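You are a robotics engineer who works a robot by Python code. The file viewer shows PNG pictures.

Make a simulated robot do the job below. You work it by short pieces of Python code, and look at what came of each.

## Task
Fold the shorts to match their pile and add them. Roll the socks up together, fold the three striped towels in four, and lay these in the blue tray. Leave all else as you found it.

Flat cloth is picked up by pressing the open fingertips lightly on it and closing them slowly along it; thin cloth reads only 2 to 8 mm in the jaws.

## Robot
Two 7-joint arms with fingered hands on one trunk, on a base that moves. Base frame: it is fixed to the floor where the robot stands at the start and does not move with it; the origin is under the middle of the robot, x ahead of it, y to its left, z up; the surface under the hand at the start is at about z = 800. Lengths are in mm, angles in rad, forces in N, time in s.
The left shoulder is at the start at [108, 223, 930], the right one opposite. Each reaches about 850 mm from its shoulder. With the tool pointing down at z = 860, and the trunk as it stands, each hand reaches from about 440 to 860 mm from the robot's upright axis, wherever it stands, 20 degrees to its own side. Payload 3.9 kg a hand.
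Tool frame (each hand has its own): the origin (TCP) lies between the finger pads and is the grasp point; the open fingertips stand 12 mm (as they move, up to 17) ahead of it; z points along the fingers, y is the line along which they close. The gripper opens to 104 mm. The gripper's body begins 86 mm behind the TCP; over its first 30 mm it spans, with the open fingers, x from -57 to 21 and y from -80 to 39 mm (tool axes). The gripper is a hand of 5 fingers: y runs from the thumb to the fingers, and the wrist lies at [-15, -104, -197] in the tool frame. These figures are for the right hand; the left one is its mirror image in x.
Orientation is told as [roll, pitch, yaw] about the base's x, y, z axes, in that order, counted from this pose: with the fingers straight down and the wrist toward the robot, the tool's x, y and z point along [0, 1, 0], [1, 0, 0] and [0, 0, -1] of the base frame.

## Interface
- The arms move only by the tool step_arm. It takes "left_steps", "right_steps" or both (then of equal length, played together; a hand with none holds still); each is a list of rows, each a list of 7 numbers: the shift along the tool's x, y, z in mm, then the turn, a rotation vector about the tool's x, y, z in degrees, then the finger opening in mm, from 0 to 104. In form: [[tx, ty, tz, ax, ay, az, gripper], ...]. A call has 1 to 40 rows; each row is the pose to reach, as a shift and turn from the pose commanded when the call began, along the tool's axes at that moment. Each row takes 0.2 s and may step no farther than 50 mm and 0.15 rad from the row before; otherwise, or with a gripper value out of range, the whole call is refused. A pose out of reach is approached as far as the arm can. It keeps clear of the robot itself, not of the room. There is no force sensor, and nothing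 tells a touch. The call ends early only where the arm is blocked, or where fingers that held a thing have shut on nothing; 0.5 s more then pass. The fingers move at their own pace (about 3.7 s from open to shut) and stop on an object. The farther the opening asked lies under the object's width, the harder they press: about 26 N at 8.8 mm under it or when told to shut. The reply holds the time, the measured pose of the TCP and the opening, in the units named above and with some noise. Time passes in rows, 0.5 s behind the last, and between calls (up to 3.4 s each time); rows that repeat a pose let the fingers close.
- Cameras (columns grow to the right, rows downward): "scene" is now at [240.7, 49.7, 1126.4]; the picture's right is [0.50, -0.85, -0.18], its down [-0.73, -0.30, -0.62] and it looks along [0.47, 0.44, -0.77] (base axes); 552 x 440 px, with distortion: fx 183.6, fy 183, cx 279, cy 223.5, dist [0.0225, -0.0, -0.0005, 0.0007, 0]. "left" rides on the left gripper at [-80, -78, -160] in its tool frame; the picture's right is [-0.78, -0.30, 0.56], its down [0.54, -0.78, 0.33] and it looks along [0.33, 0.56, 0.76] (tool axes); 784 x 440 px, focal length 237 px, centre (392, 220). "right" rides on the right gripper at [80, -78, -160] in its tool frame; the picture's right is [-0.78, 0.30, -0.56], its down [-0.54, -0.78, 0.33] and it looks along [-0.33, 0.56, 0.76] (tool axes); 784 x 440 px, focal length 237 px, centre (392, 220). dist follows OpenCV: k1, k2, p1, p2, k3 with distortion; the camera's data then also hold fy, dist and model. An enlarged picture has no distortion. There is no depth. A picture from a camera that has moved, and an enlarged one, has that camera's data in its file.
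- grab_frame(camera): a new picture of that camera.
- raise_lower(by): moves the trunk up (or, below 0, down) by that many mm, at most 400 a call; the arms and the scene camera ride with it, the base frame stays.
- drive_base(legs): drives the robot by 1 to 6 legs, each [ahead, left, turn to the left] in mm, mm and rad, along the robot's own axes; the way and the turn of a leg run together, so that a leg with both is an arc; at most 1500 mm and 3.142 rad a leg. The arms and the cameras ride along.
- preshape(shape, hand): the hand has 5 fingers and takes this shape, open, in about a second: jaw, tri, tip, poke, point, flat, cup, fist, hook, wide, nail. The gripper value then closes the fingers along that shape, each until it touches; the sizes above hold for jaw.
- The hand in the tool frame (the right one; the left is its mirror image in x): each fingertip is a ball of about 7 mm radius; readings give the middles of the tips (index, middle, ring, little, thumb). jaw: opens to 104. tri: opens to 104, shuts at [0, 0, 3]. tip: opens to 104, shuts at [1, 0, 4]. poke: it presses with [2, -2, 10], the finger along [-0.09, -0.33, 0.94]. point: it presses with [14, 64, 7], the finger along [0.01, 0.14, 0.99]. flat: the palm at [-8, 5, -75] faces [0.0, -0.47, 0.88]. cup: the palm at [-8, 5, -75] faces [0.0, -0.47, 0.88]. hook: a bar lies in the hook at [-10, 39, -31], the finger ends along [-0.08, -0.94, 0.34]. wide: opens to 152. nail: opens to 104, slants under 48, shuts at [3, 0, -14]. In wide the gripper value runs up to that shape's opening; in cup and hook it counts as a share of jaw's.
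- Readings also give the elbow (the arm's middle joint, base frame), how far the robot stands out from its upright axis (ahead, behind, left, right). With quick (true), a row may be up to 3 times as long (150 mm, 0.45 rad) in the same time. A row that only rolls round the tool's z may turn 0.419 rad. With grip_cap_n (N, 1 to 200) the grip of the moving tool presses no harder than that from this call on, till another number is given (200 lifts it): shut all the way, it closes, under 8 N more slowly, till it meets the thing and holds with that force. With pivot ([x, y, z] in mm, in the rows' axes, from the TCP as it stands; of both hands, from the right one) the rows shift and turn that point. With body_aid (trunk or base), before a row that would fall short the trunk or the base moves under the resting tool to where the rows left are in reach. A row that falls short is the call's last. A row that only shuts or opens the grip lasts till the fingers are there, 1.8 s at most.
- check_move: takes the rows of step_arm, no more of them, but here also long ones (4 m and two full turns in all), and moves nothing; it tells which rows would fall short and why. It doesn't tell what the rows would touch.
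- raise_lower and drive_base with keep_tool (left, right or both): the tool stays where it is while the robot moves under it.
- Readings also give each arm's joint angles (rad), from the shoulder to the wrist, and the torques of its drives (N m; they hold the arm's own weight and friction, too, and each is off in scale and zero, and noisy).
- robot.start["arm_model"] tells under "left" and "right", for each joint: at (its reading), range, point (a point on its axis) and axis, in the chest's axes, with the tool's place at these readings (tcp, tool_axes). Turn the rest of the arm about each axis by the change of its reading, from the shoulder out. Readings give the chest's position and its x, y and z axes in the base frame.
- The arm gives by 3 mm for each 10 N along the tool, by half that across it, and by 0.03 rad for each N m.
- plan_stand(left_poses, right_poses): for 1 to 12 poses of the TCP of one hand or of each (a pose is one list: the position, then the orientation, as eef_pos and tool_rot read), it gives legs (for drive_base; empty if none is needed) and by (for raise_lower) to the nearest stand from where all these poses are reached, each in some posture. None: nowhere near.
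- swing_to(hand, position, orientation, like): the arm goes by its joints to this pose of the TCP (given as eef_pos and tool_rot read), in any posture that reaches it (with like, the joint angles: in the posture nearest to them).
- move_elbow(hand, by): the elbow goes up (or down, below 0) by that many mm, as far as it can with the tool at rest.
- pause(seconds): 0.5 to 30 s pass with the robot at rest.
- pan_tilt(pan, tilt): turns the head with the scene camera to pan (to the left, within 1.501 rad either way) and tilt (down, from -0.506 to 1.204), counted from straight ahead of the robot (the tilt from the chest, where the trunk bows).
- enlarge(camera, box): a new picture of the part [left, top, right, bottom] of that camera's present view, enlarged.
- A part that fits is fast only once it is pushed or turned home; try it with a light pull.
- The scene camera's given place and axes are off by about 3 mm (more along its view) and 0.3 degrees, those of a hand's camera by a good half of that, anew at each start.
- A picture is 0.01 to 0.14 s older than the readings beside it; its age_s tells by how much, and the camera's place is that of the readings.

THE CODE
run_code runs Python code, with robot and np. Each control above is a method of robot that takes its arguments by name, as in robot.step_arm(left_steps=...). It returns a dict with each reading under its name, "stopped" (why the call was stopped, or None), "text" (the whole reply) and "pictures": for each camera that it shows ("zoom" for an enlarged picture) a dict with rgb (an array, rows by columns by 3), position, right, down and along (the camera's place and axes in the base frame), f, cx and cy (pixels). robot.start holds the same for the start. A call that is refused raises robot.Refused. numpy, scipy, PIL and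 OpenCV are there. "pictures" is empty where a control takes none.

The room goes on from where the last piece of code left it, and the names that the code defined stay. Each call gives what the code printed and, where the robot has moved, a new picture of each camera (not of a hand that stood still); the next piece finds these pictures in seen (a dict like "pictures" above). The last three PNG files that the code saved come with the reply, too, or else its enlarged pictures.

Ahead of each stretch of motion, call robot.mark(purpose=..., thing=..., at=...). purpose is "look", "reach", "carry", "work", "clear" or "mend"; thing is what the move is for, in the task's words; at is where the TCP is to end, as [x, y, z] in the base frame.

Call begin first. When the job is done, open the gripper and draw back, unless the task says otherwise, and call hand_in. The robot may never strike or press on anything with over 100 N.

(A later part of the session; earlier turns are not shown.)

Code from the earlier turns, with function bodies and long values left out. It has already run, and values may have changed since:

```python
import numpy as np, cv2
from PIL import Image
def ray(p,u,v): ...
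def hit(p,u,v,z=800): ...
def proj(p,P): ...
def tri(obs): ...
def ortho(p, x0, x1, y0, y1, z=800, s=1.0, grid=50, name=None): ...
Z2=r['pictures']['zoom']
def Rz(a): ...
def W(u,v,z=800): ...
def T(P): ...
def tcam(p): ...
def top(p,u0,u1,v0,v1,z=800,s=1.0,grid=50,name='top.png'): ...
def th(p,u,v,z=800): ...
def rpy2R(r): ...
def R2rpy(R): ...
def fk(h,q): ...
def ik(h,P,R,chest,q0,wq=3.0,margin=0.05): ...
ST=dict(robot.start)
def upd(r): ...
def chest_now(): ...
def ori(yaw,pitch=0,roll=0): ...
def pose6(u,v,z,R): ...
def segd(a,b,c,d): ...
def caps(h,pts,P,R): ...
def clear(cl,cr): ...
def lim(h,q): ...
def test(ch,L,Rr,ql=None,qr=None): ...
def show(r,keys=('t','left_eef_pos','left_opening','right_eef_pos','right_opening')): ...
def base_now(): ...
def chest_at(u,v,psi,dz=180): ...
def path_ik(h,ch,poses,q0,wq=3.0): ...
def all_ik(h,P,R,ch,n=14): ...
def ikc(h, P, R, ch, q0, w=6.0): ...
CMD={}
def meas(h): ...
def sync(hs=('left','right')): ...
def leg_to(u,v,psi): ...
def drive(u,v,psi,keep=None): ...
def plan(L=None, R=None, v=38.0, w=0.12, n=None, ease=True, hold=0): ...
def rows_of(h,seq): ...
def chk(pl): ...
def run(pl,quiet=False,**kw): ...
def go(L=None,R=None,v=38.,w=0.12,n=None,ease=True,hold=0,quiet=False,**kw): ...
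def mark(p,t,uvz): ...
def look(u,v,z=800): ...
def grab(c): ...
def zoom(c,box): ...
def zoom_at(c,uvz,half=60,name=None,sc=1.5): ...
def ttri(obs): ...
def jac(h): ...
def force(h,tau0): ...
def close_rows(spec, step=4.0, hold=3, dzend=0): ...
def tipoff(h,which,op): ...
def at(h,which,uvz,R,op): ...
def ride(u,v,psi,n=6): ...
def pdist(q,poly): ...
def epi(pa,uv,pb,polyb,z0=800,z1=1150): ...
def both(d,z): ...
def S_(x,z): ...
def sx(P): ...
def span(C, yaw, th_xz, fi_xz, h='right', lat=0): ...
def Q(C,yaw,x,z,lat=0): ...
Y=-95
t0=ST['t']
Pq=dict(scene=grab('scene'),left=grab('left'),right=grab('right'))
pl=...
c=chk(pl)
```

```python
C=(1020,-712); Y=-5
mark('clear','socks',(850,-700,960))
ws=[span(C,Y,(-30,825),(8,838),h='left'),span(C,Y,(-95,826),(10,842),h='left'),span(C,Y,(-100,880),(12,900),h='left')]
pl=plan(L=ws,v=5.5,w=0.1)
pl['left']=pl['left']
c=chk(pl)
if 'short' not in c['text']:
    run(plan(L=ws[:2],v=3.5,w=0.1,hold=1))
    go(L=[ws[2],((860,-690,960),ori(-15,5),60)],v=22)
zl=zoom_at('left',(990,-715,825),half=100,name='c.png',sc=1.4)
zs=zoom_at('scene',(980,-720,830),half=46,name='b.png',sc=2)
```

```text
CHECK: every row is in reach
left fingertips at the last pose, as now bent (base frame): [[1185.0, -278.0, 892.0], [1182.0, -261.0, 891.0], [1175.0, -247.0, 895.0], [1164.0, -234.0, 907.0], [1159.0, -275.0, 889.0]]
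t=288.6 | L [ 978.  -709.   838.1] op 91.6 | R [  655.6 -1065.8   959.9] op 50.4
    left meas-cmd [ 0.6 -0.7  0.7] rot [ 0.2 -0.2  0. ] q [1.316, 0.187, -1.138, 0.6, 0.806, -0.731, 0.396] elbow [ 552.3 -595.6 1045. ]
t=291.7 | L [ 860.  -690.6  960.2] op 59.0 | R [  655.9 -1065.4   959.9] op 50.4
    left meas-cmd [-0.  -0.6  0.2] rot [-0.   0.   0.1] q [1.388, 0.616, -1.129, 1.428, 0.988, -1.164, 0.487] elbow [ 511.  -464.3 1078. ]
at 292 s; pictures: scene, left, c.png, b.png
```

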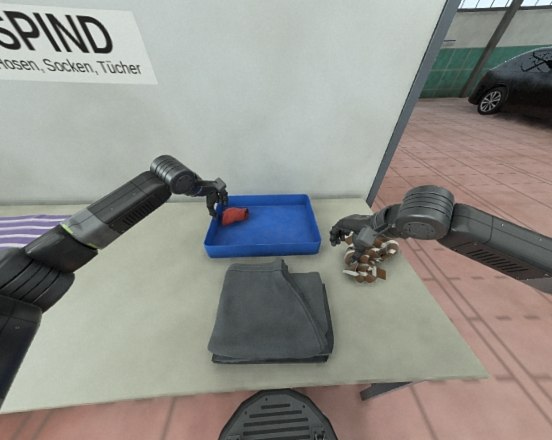

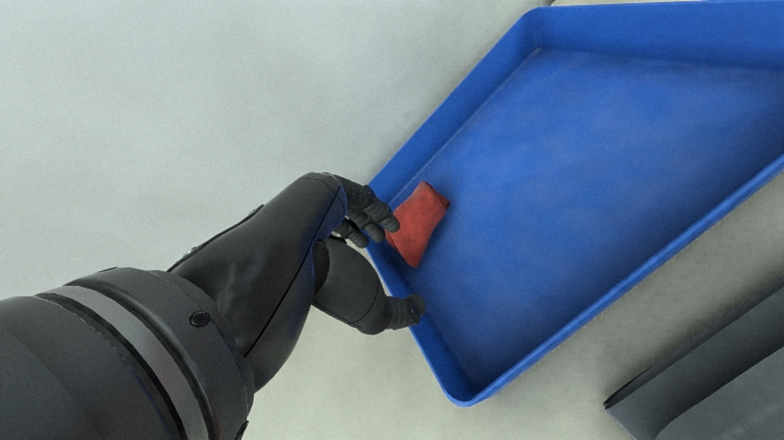

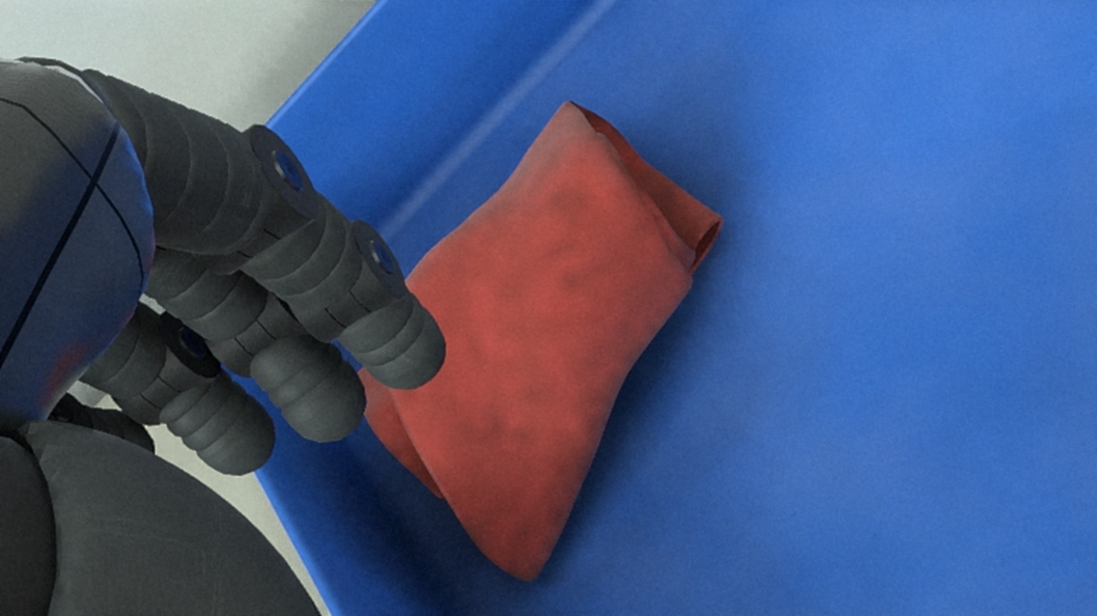

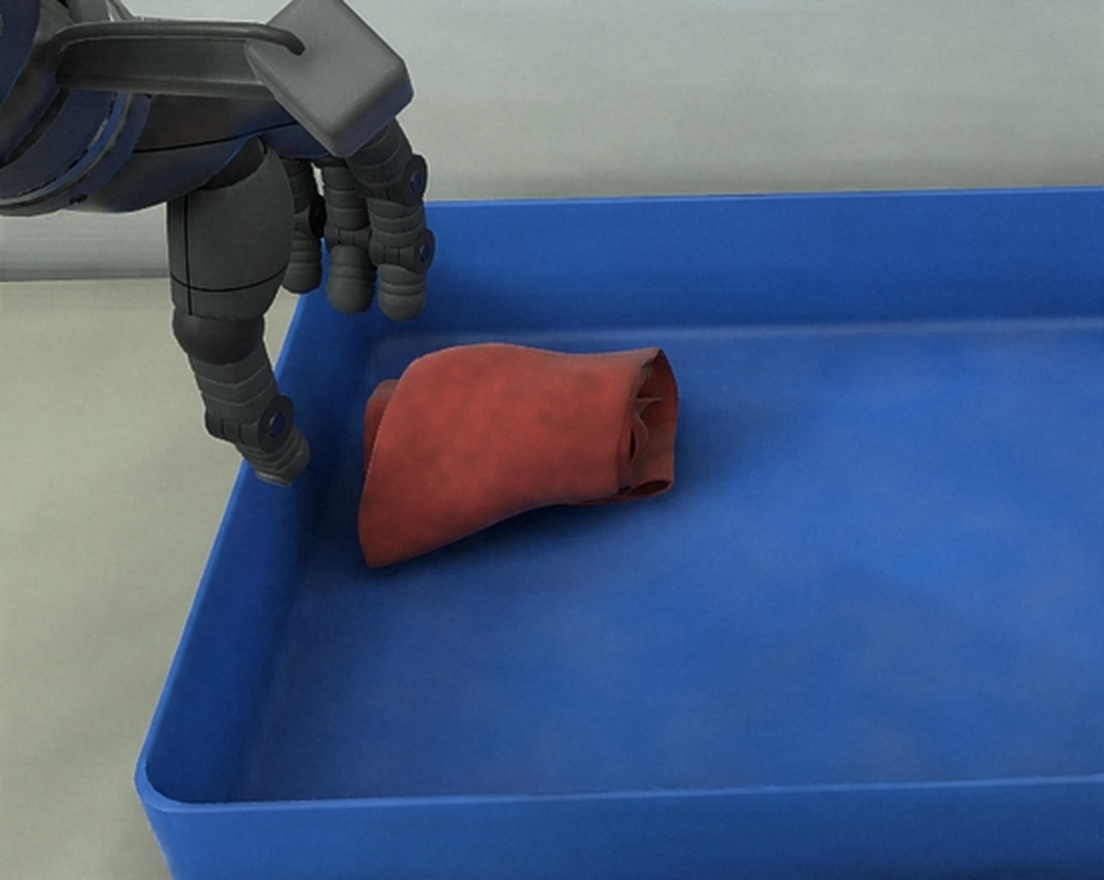

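```python
zb1=zoom_at('scene',(750,-1200,820),half=46,name='a.png',sc=2)
zb2=zoom_at('right',(730,-1210,820),half=110,name='b.png',sc=1.4)
print(th(zs,370/2,567/2,815),th(zs,675/2,490/2,808),th(zs,660/2,350/2,825))
```

```text
[ 933.9 -656.2  815. ] [ 980.7 -762.2  808. ] [1047.8 -752.9  825. ]
at 292 s; pictures: a.png, b.png
```

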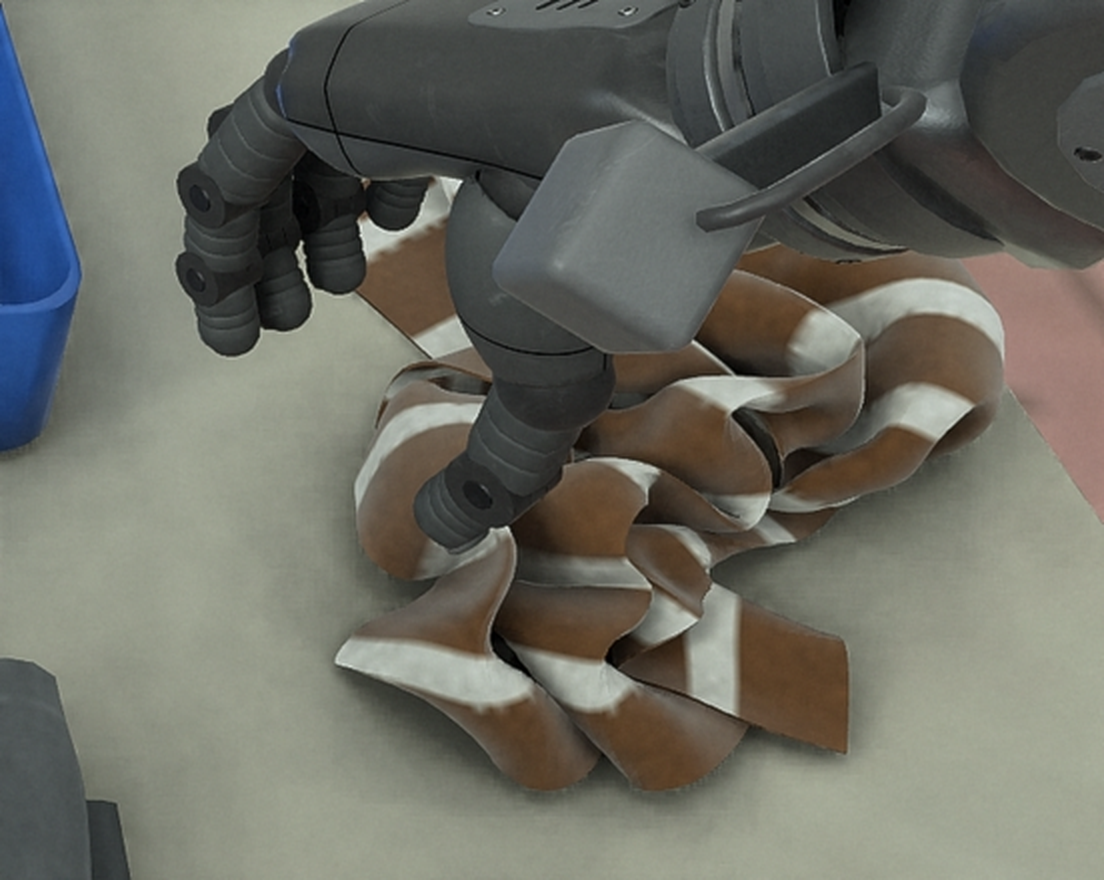

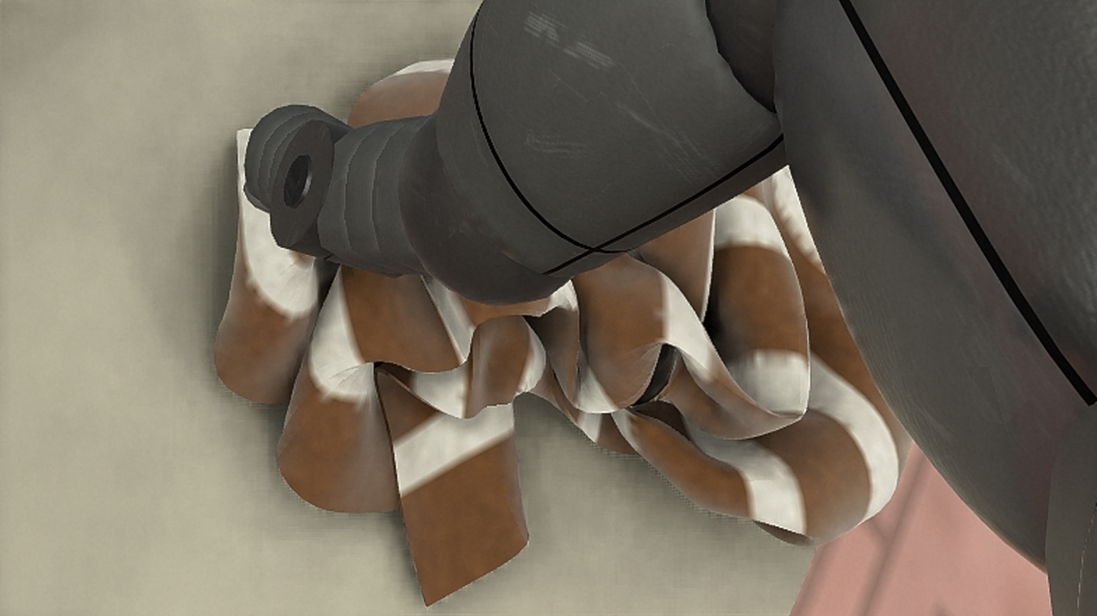

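```python
for nm,a,b in[('corner',(847,753),(426,605)),('edge end',(846,640),(528,543)),('cut edge',(738,715),(399,495)),('cut edge2',(618,672),(376,366)),('fold at stripe',(740,596),(513,437)),('left tip',(336,660),(238,130))]:
    P,er=ttri([(zb1,a[0]/2,a[1]/2),(zb2,b[0]/1.4,b[1]/1.4)]); print(nm,P,er)
```

```text
corner [  660.7 -1254.    786.2] [3.6 3.6]
edge end [  695.  -1269.1   790.4] [3.6 3.6]
cut edge [  668.6 -1221.4   796.7] [3.8 3.8]
cut edge2 [  682.3 -1189.6   801.6] [4.3 4.3]
fold at stripe [  706.  -1238.6   799.9] [3.1 3.1]
left tip [  684.3 -1106.8   812.6] [2.9 2.9]
at 292 s; pictures: none, as the robot has not moved
```

```python
for nm,a,b,c in[('corner',(847,753),(426,605),(1044,239)),('edge end',(846,640),(528,543),(1010,183)),('left tip',(336,660),(238,130),(807,266))]:
    P,er=ttri([(zb1,a[0]/2,a[1]/2),(zb2,b[0]/1.4,b[1]/1.4),(Z2,c[0]/2.5,c[1]/2.5)]); print(nm,P,er, ttri([(zb2,b[0]/1.4,b[1]/1.4),(Z2,c[0]/2.5,c[1]/2.5)]))
top(zb2,600,860,-1340,-1060,z=806,s=3,name='a.png',grid=25)
top(zb1,600,900,-1340,-1060,z=806,s=3,name='b.png',grid=25);
```

```text
corner [  650.9 -1238.1   810.4] [5.1 4.2 2. ] (array([  650.8, -1232.1,   813.2]), array([0.7, 0.7]))
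edge end [  678.  -1247.    821.9] [4.4 5.1 0.9] (array([  677.1, -1240.8,   824.5]), array([2.2, 2.2]))
left tip [  688.1 -1108.1   807.7] [4.  2.2 2.4] (array([  688.6, -1105.4,   808.9]), array([0.7, 0.7]))
at 292 s; pictures: a.png, b.png
```

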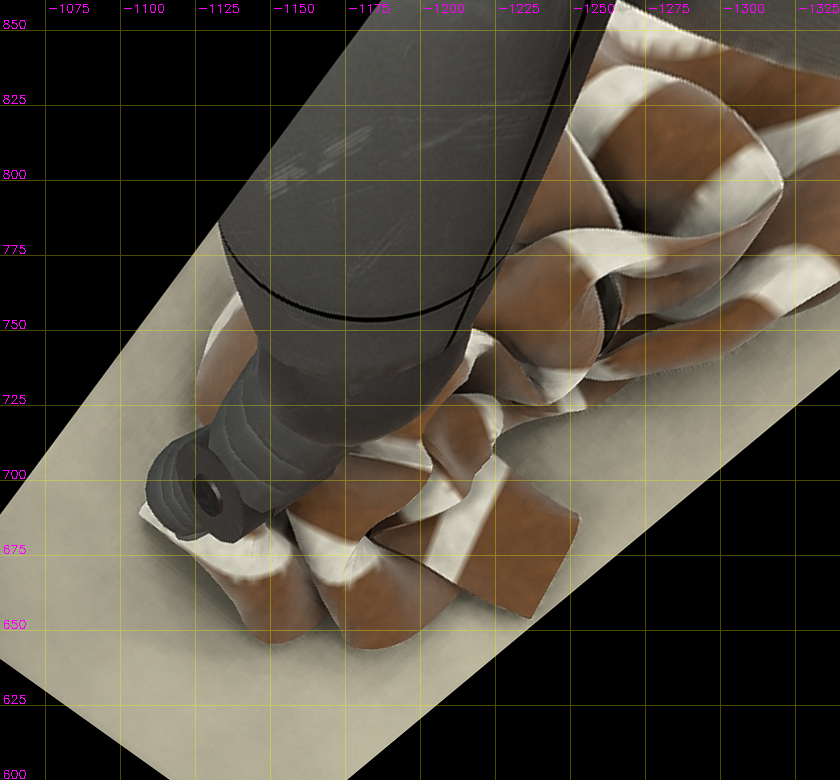

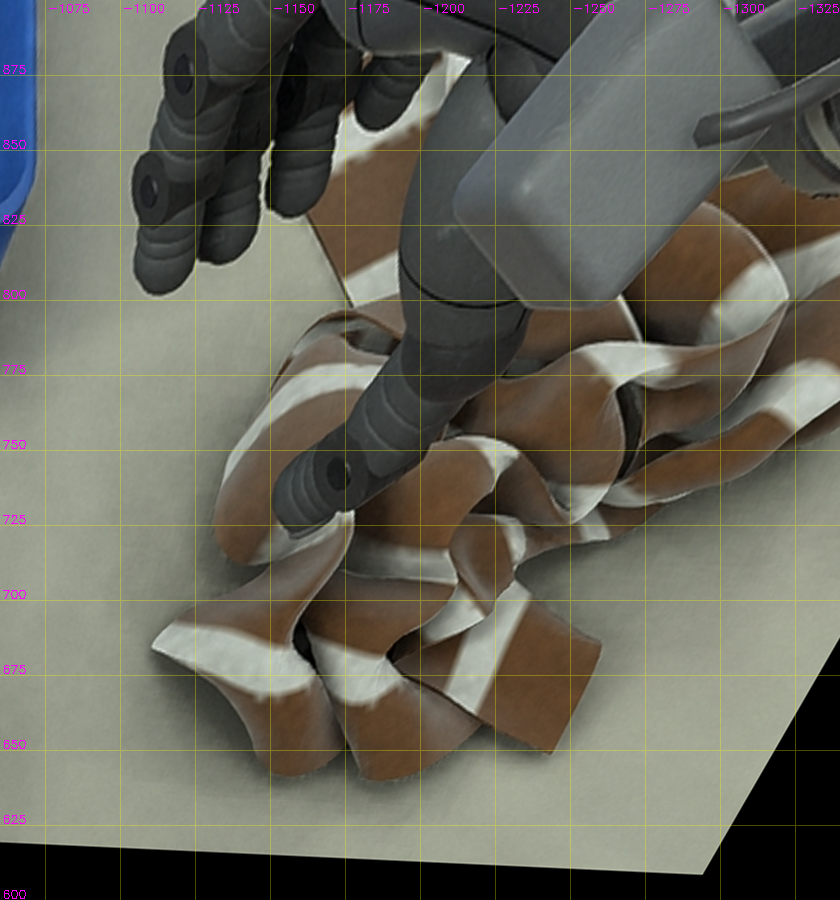

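```python
Y=15; RC=ori(Y,44); d=np.array([np.cos(np.radians(Y)),np.sin(np.radians(Y)),0]); K=np.array([667,-1227,809.])
mark('reach','brown striped towel',K)
pl=plan(L=[((780,-680,965),ori(-20,3),50),((700,-670,970),ori(-25,0),45)],R=[at('right','thumb',K-45*d+[0,30,75],ori(Y+3,28),34),at('right','thumb',K-38*d+[0,0,1],RC,28)],v=24,w=0.11)
c=chk(pl)
if 'short' not in c['text']: run(pl)
zb3=zoom_at('right',(660,-1230,815),half=110,name='b.png',sc=1.4)
zb4=zoom_at('scene',(700,-1210,820),half=46,name='a.png',sc=2)
```

```text
CHECK: every row is in reach
left fingertips at the last pose, as now bent (base frame): [[942.0, -355.0, 966.0], [943.0, -338.0, 966.0], [943.0, -321.0, 970.0], [947.0, -306.0, 982.0], [868.0, -346.0, 967.0]]
right fingertips at the last pose, as now bent (base frame): [[1088.0, -868.0, 847.0], [1099.0, -881.0, 847.0], [1108.0, -895.0, 850.0], [1111.0, -912.0, 860.0], [1054.0, -901.0, 802.0]]
t=295.0 | L [ 699.5 -670.7  970.5] op 45.6 | R [  643.  -1234.3   826.9] op 29.4
    left meas-cmd [-0.5 -0.7  0.5] rot [ 0.1 -0.1  0.3] q [1.319, 0.963, -1.079, 2.016, 1.166, -1.297, 0.553] elbow [ 433.3 -380.7 1085. ]
    right meas-cmd [-0.3 -0.9 -0. ] rot [-0.1 -0.1  0.1] q [1.421, 1.545, -2.265, 1.988, -1.44, -0.735, 2.719] elbow [  271.9 -1414.9  1121. ]
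at 295 s; pictures: scene, right, left, b.png, a.png
```

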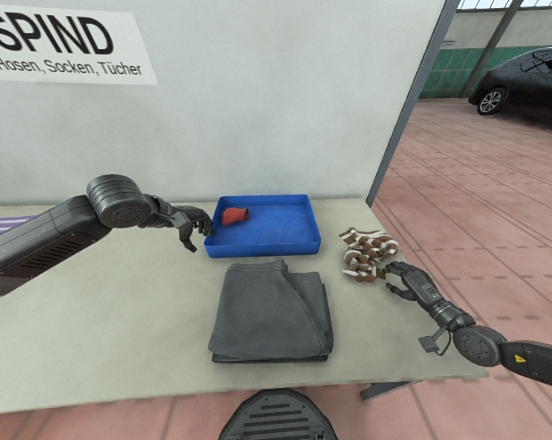

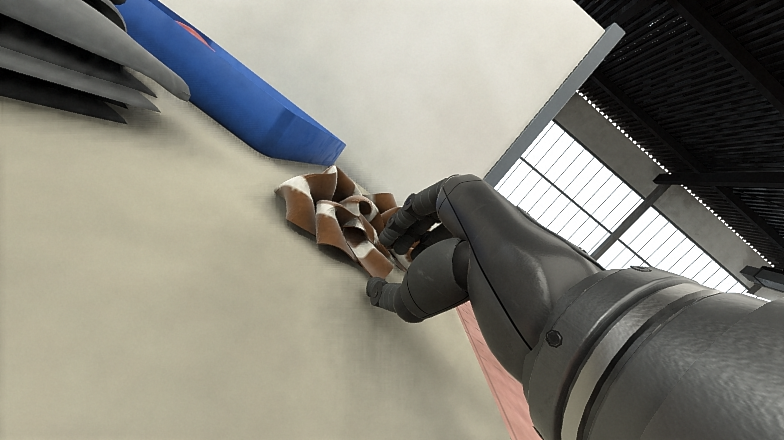

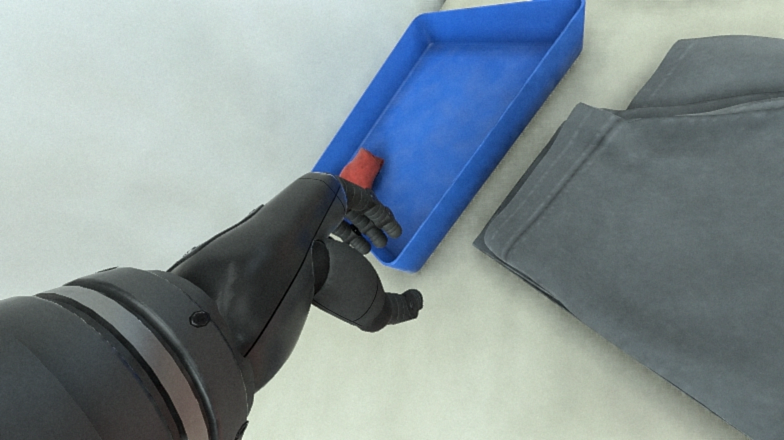

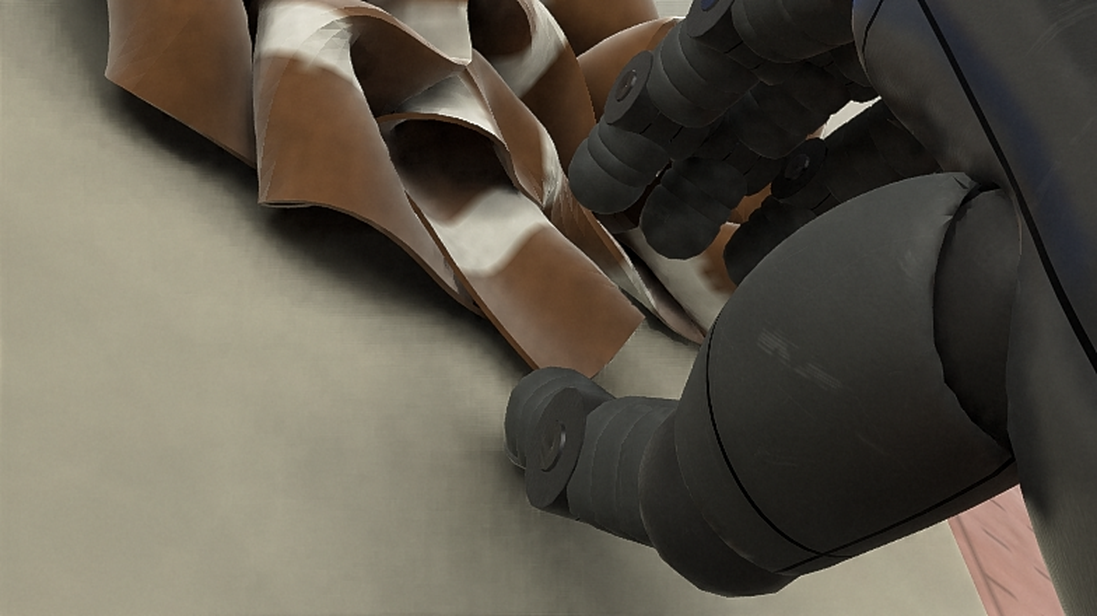

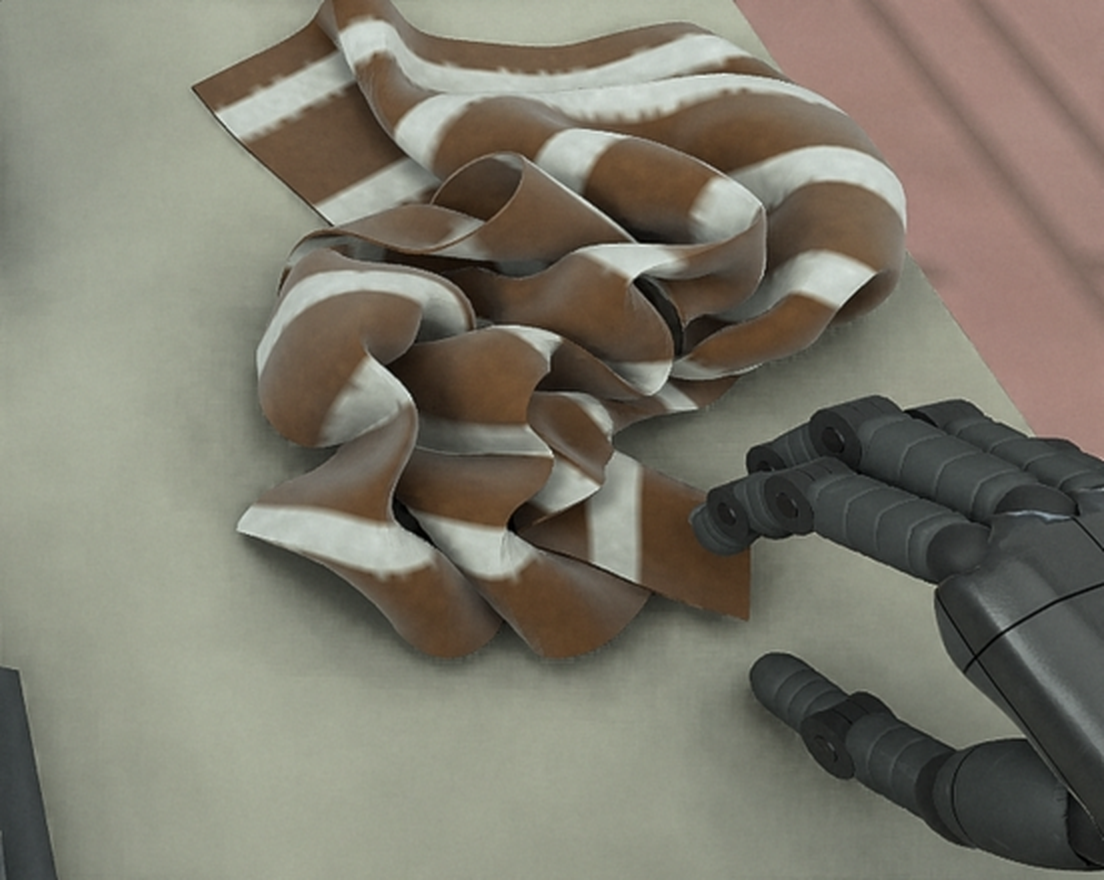

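```python
print('edge end',ttri([(zb2,528/1.4,543/1.4),(zb3,644/1.4,318/1.4)]))
print('stripe at cut edge',ttri([(zb2,399/1.4,495/1.4),(zb3,467/1.4,277/1.4)]),ttri([(zb4,641/2,584/2),(zb3,467/1.4,277/1.4)]))
print('corner',epi(zb2,(426/1.4,605/1.4),zb3,np.array([(467,277),(535,368),(560,400)])/1.4))
print('far corner',th(zb4,193/2,88/2,803))
P,R=meas('right'); tt=P+R@np.array(ST['right_fingertips'][4]); print('thumb',T(tt),proj(zb4,tt)*2,proj(zb3,tt)*1.4)
```

```text
edge end (array([  683.4, -1248. ,   815.7]), array([1.1, 1.1]))
stripe at cut edge (array([  665.6, -1213.1,   807.2]), array([1.9, 1.9])) (array([  658.3, -1215. ,   811.9]), array([1., 1.]))
corner [(array([  654., -1237.,   806.]), array([392., 275.]))]
far corner [  866.  -1152.1   803. ]
thumb [  628.9 -1238.1   809. ] [[765.3 683.7]] [[550.8 444.1]]
at 295 s; pictures: none, as the robot has not moved
```

```python
ps=grab('scene'); Image.fromarray(ps['rgb']).resize((1104,880),Image.LANCZOS).save('s.png')
z1=zoom_at('scene',(730,-1220,810),half=70,name='z1.png',sc=2)
pr=grab('right'); Image.fromarray(pr['rgb']).resize((1568,880),Image.LANCZOS).save('r.png')
print(base_now())
```

```text
(np.float64(217.7893648946255), np.float64(-866.3034586903111), np.float64(0.9759902665215184))
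at 295 s; pictures: s.png, z1.png, r.png
```

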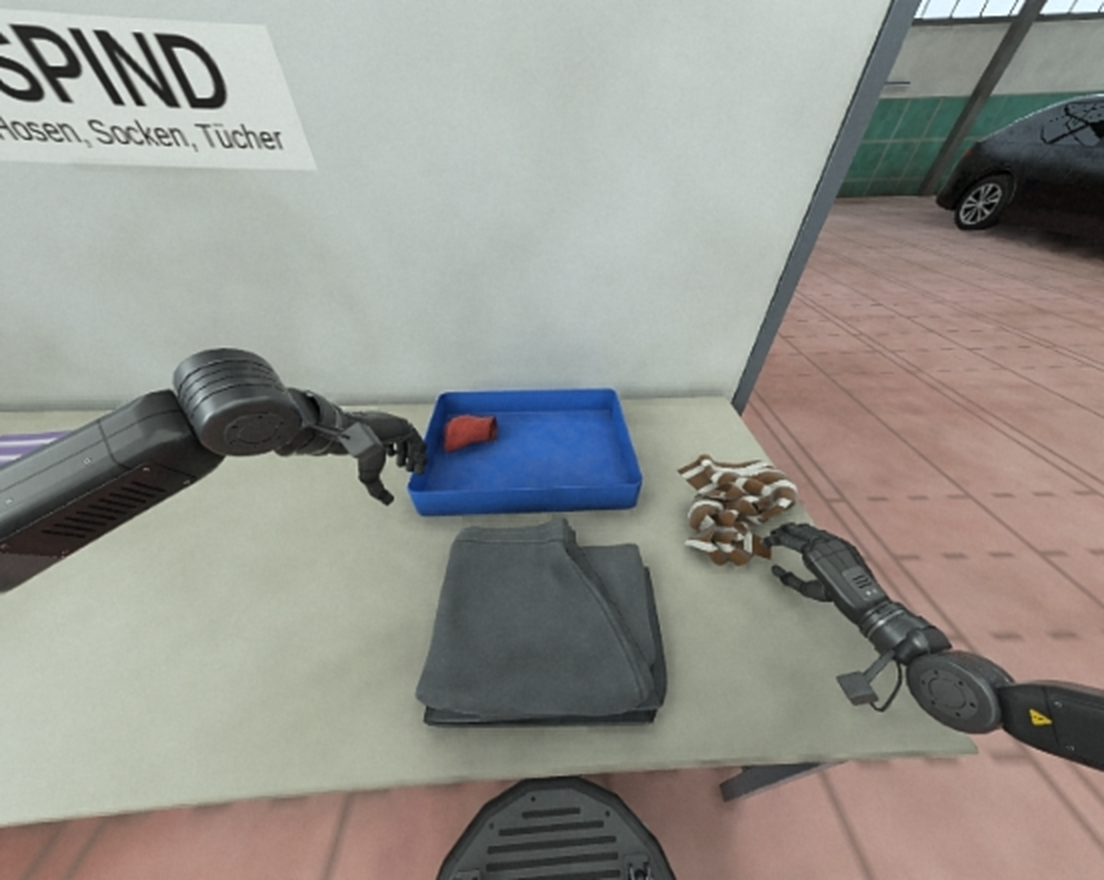

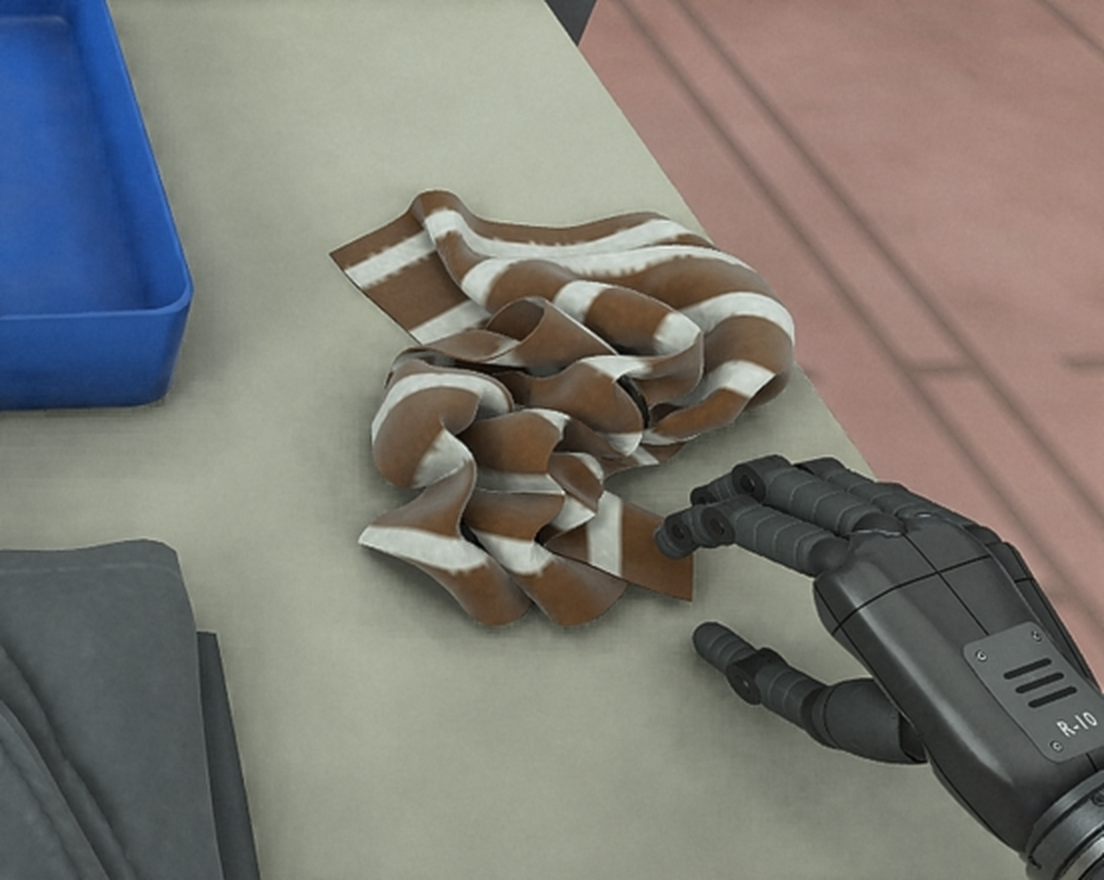

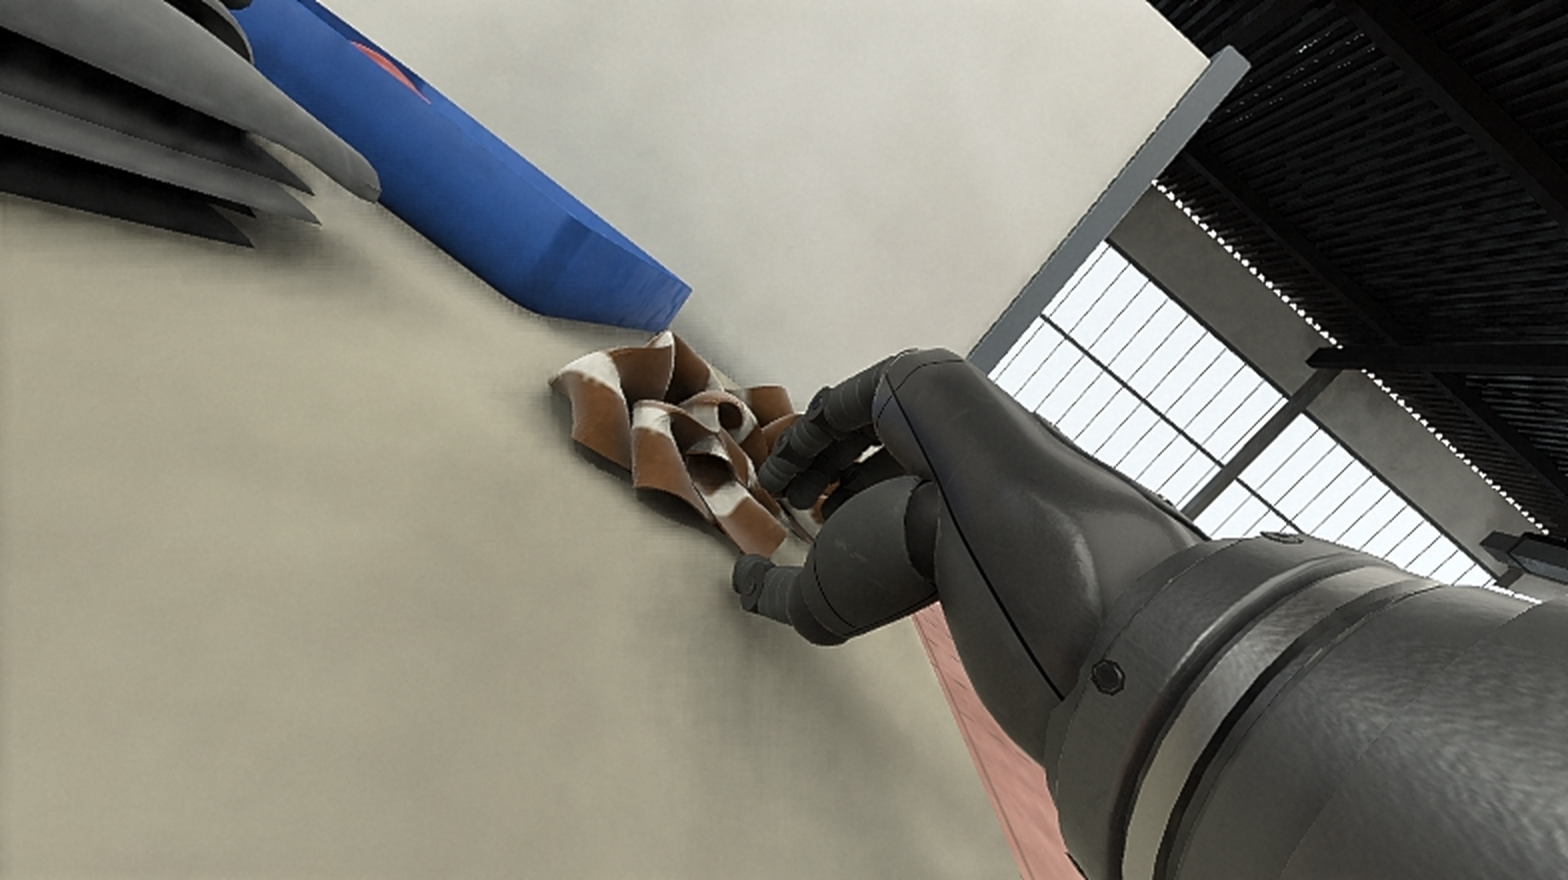

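```python
mark('reach','brown striped towel',(672,-1227,820))
tau0=np.array(ST['right_joint torques'])
pl=plan(R=[at('right','thumb',(642,-1235,807.6),RC,27),at('right','thumb',(665,-1229,807.6),RC,24)],v=9,ease=False)
c=chk(pl)
if 'short' not in c['text']:
    run(pl); print(force('right',tau0))
z1=zoom_at('scene',(680,-1230,810),half=45,name='z1.png',sc=2)
z2=zoom_at('right',(670,-1228,815),half=80,name='z2.png',sc=1.5)
```

```text
CHECK: every row is in reach
right fingertips at the last pose, as now bent (base frame): [[1109.0, -853.0, 835.0], [1120.0, -866.0, 835.0], [1129.0, -881.0, 839.0], [1132.0, -897.0, 849.0], [1088.0, -877.0, 806.0]]
t=296.2 | L [ 699.7 -670.3  969.7] op 45.6 | R [  676.2 -1226.7   823.8] op 26.0
    right meas-cmd [-0.4 -0.9  0.6] rot [-0.2  0.   0.1] q [1.419, 1.45, -2.229, 1.925, -1.356, -0.726, 2.698] elbow [  301.7 -1411.2  1115. ]
[-3.1  0.4 -0.1]
at 296 s; pictures: scene, right, z1.png, z2.png
```

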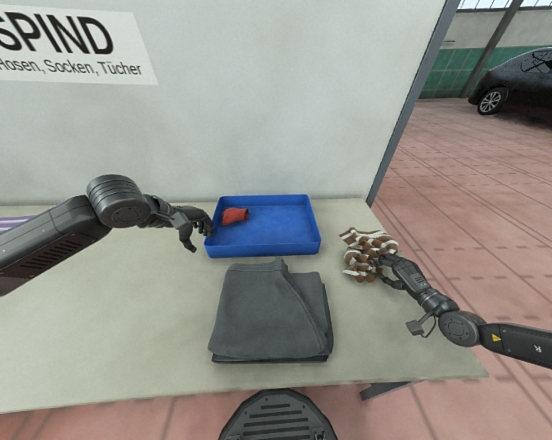

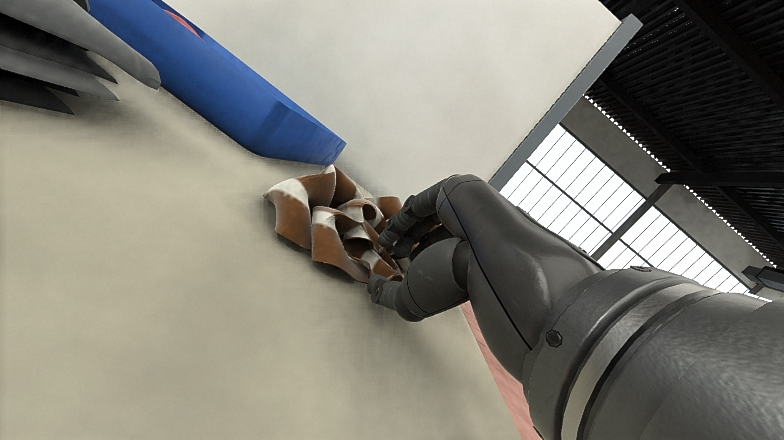

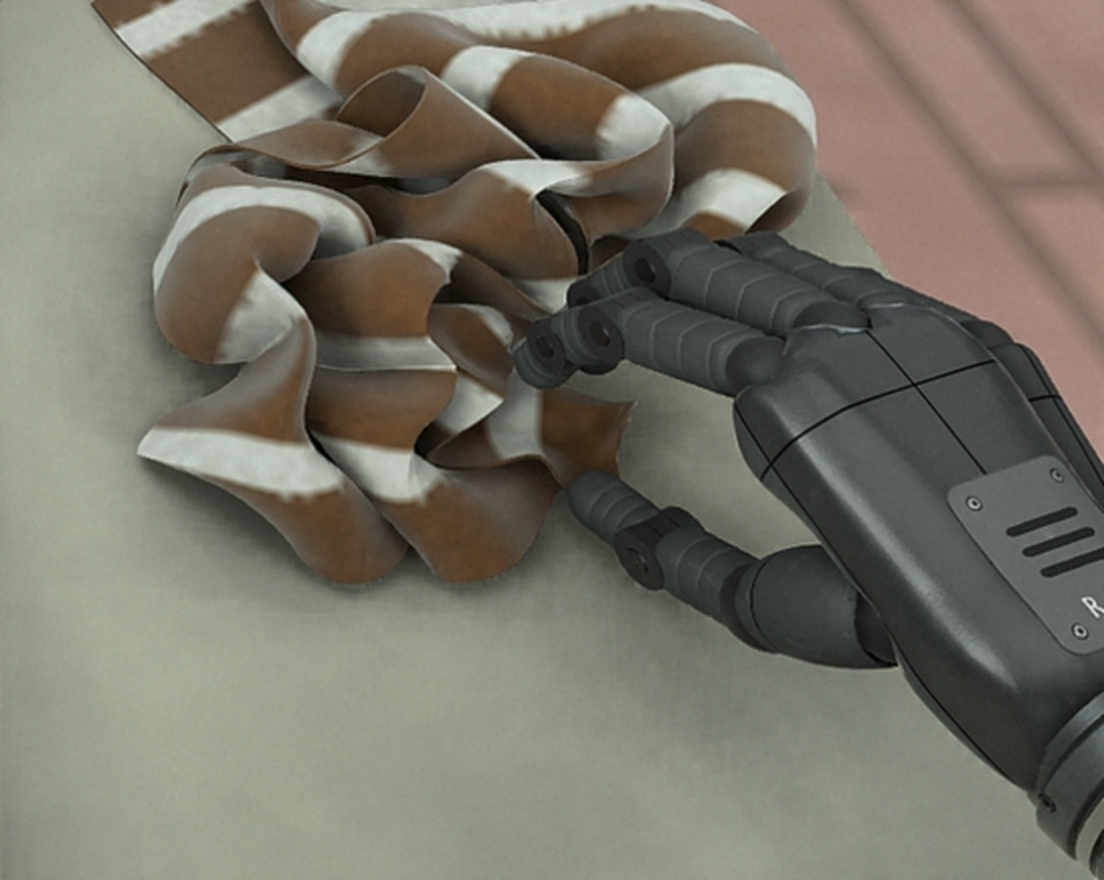

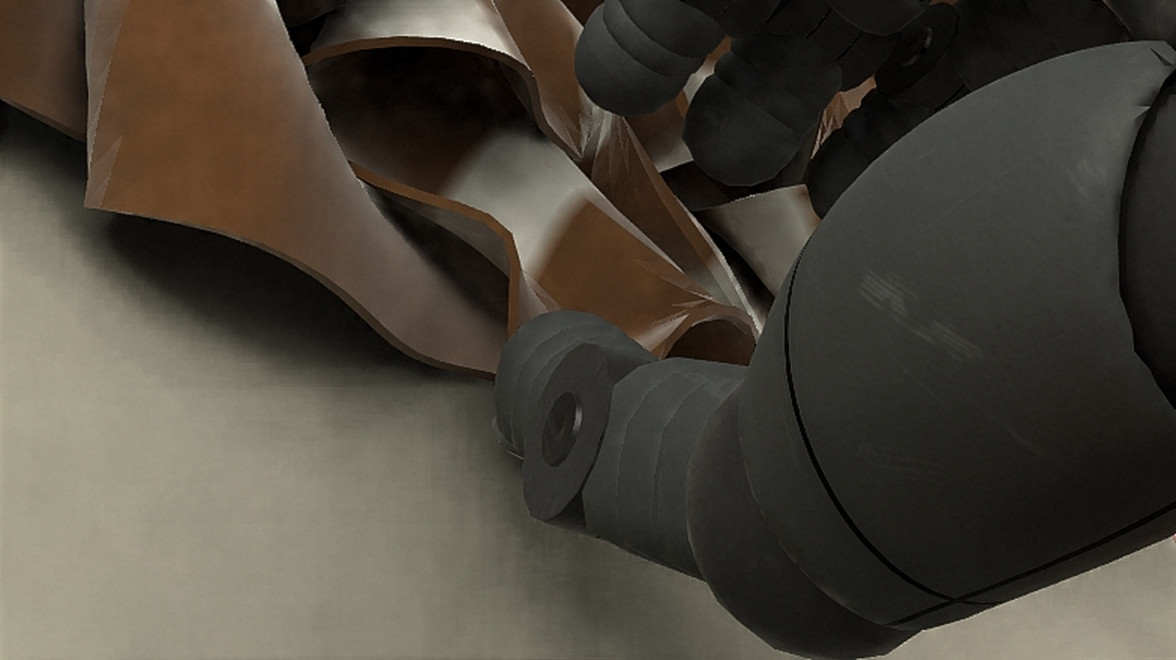

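```python
C=(665,-1229)
wps=[span(C,15,(0,807.8),(32,826),lat=-2),span(C,15,(0,807.8),(30,814.5),lat=-4)]
print([(np.round(w[0],1),w[2]) for w in wps])
pl=plan(R=wps,v=12,w=0.1,ease=False)
c=chk(pl)
if 'short' not in c['text']:
    run(pl); print(force('right',tau0))
z1=zoom_at('scene',(680,-1230,810),half=45,name='z1.png',sc=2)
z2=zoom_at('right',(675,-1230,815),half=80,name='z2.png',sc=1.5)
```

```text
[(array([  679.4, -1227.2,   820. ]), 22.313584449222027), (array([  679.9, -1229.1,   814.6]), 16.23906309567682)]
CHECK: every row is in reach
right fingertips at the last pose, as now bent (base frame): [[1115.0, -854.0, 816.0], [1125.0, -867.0, 816.0], [1135.0, -880.0, 820.0], [1144.0, -893.0, 832.0], [1089.0, -882.0, 807.0]]
t=298.0 | L [ 700.  -670.2  969.5] op 45.6 | R [  679.2 -1229.6   815.1] op 12.6
    right meas-cmd [-0.7 -0.5  0.5] rot [ 0.1 -0.1  0.2] q [1.784, 1.445, -2.281, 1.967, 0.33, -0.298, 1.201] elbow [  308.4 -1410.8  1135. ]
[-15.6  -5.9   9.1]
at 298 s; pictures: scene, right, z1.png, z2.png
```

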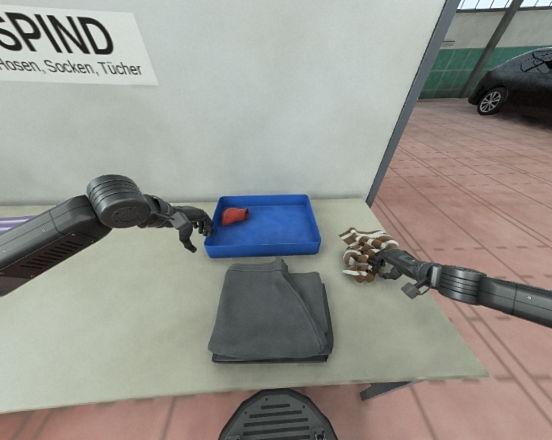

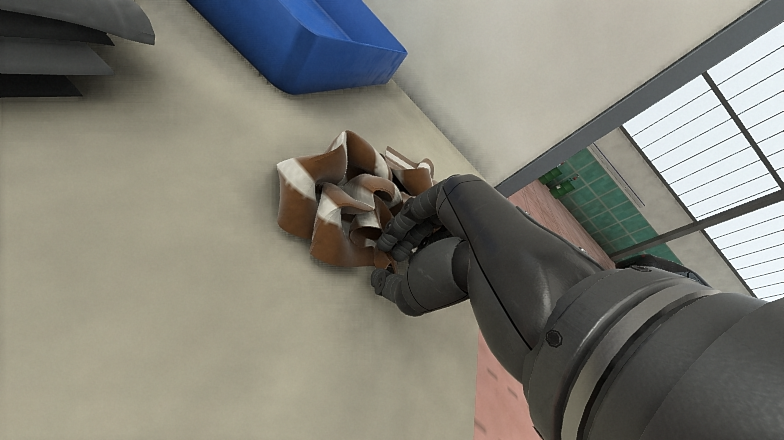

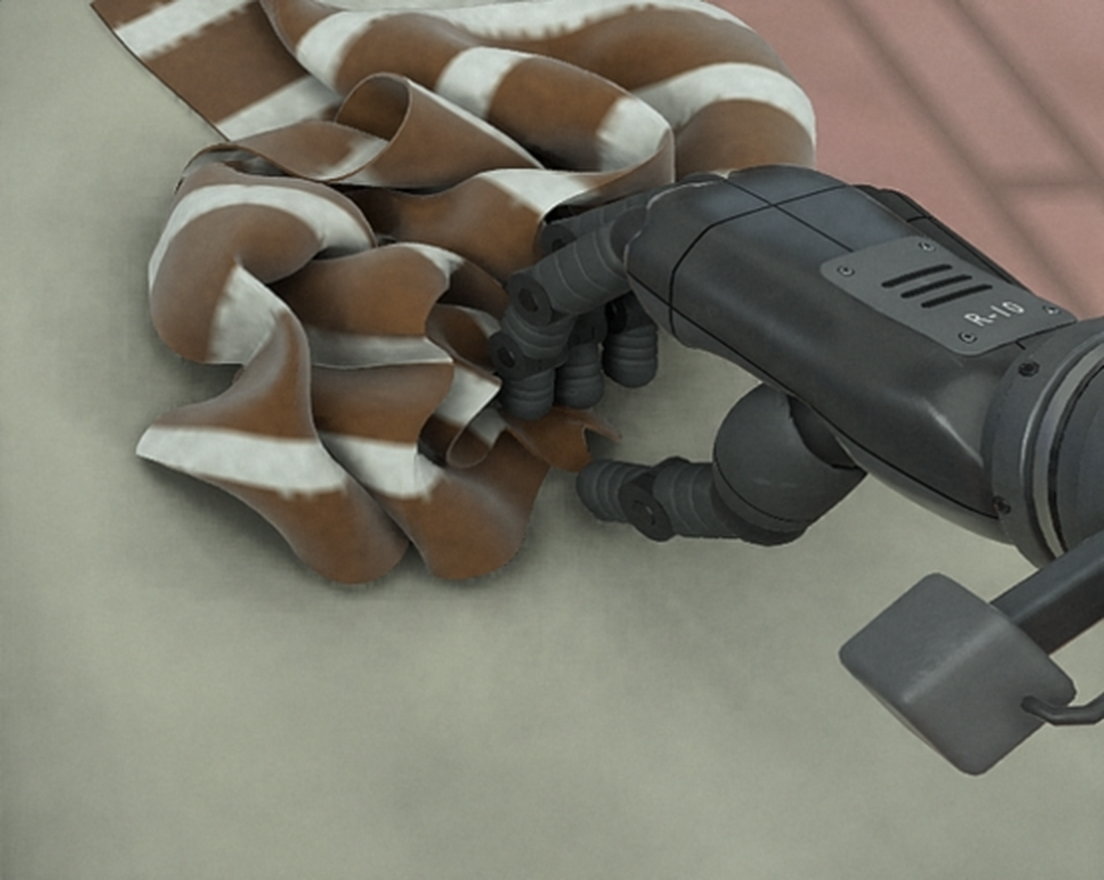

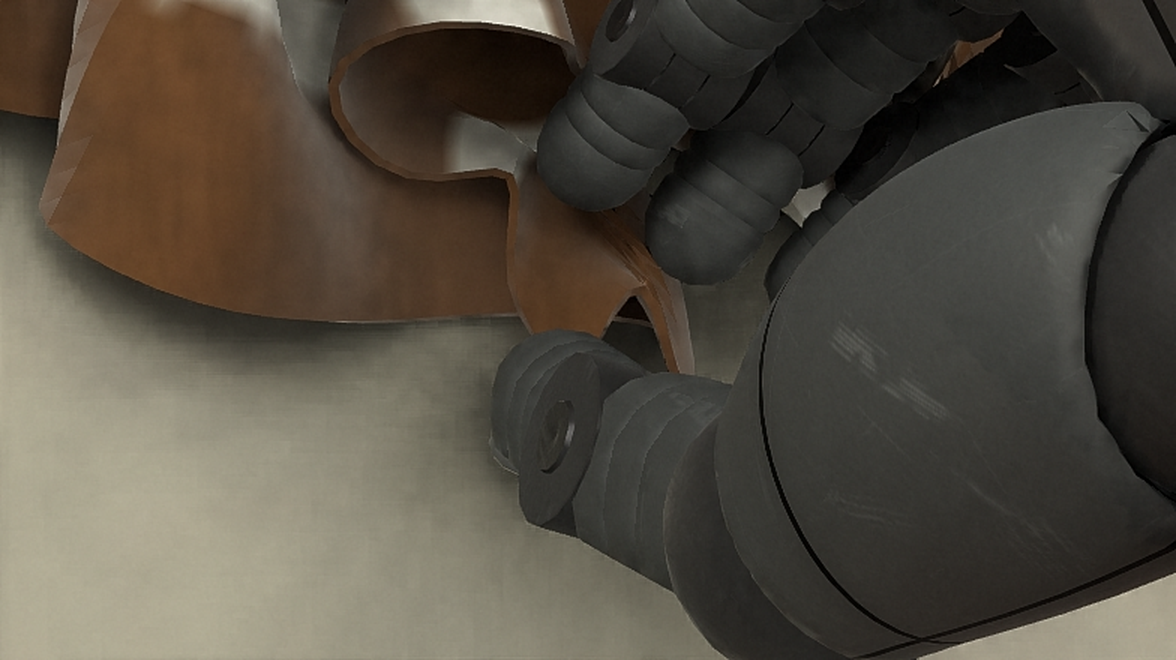

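```python
Rn=CMD['right'][1]; p0=T(CMD['right'][0])
p1=p0+np.array([-2.0,-0.5,-2.0])
run(close_rows({'right':(p0,p1,Rn)},step=4,hold=3))
z2=zoom_at('right',(675,-1230,815),half=80,name='z2.png',sc=1.2)
mark('carry','brown striped towel',(670,-1220,900))
go(R=[((672,-1226,850),ori(15,14),0),((665,-1215,900),ori(15,16),0)],v=18)
z1=zoom_at('scene',(680,-1220,850),half=70,name='z1.png',sc=2)
z3=zoom_at('right',tuple(T(meas('right')[0])),half=110,name='z3.png',sc=1.2)
```

```text
t=301.1 | L [ 699.6 -670.1  969.8] op 45.6 | R [  677.7 -1229.6   813.6] op 0.0
    right meas-cmd [-0.2  0.   1. ] rot [ 0.1 -0.3  0. ] q [1.702, 1.454, -2.194, 1.97, 0.342, -0.304, 1.175] elbow [  306.1 -1410.9  1130. ]
t=303.3 | L [ 699.5 -670.2  969.8] op 45.6 | R [  664.7 -1215.7   900.6] op 0.0
    right meas-cmd [-0.3 -0.7  0.6] rot [-0.1  0.1  0. ] q [1.92, 1.593, -2.117, 2.15, 0.883, -0.52, 0.675] elbow [  263.  -1415.5  1131. ]
at 303 s; pictures: scene, right, z2.png, z1.png, z3.png
```

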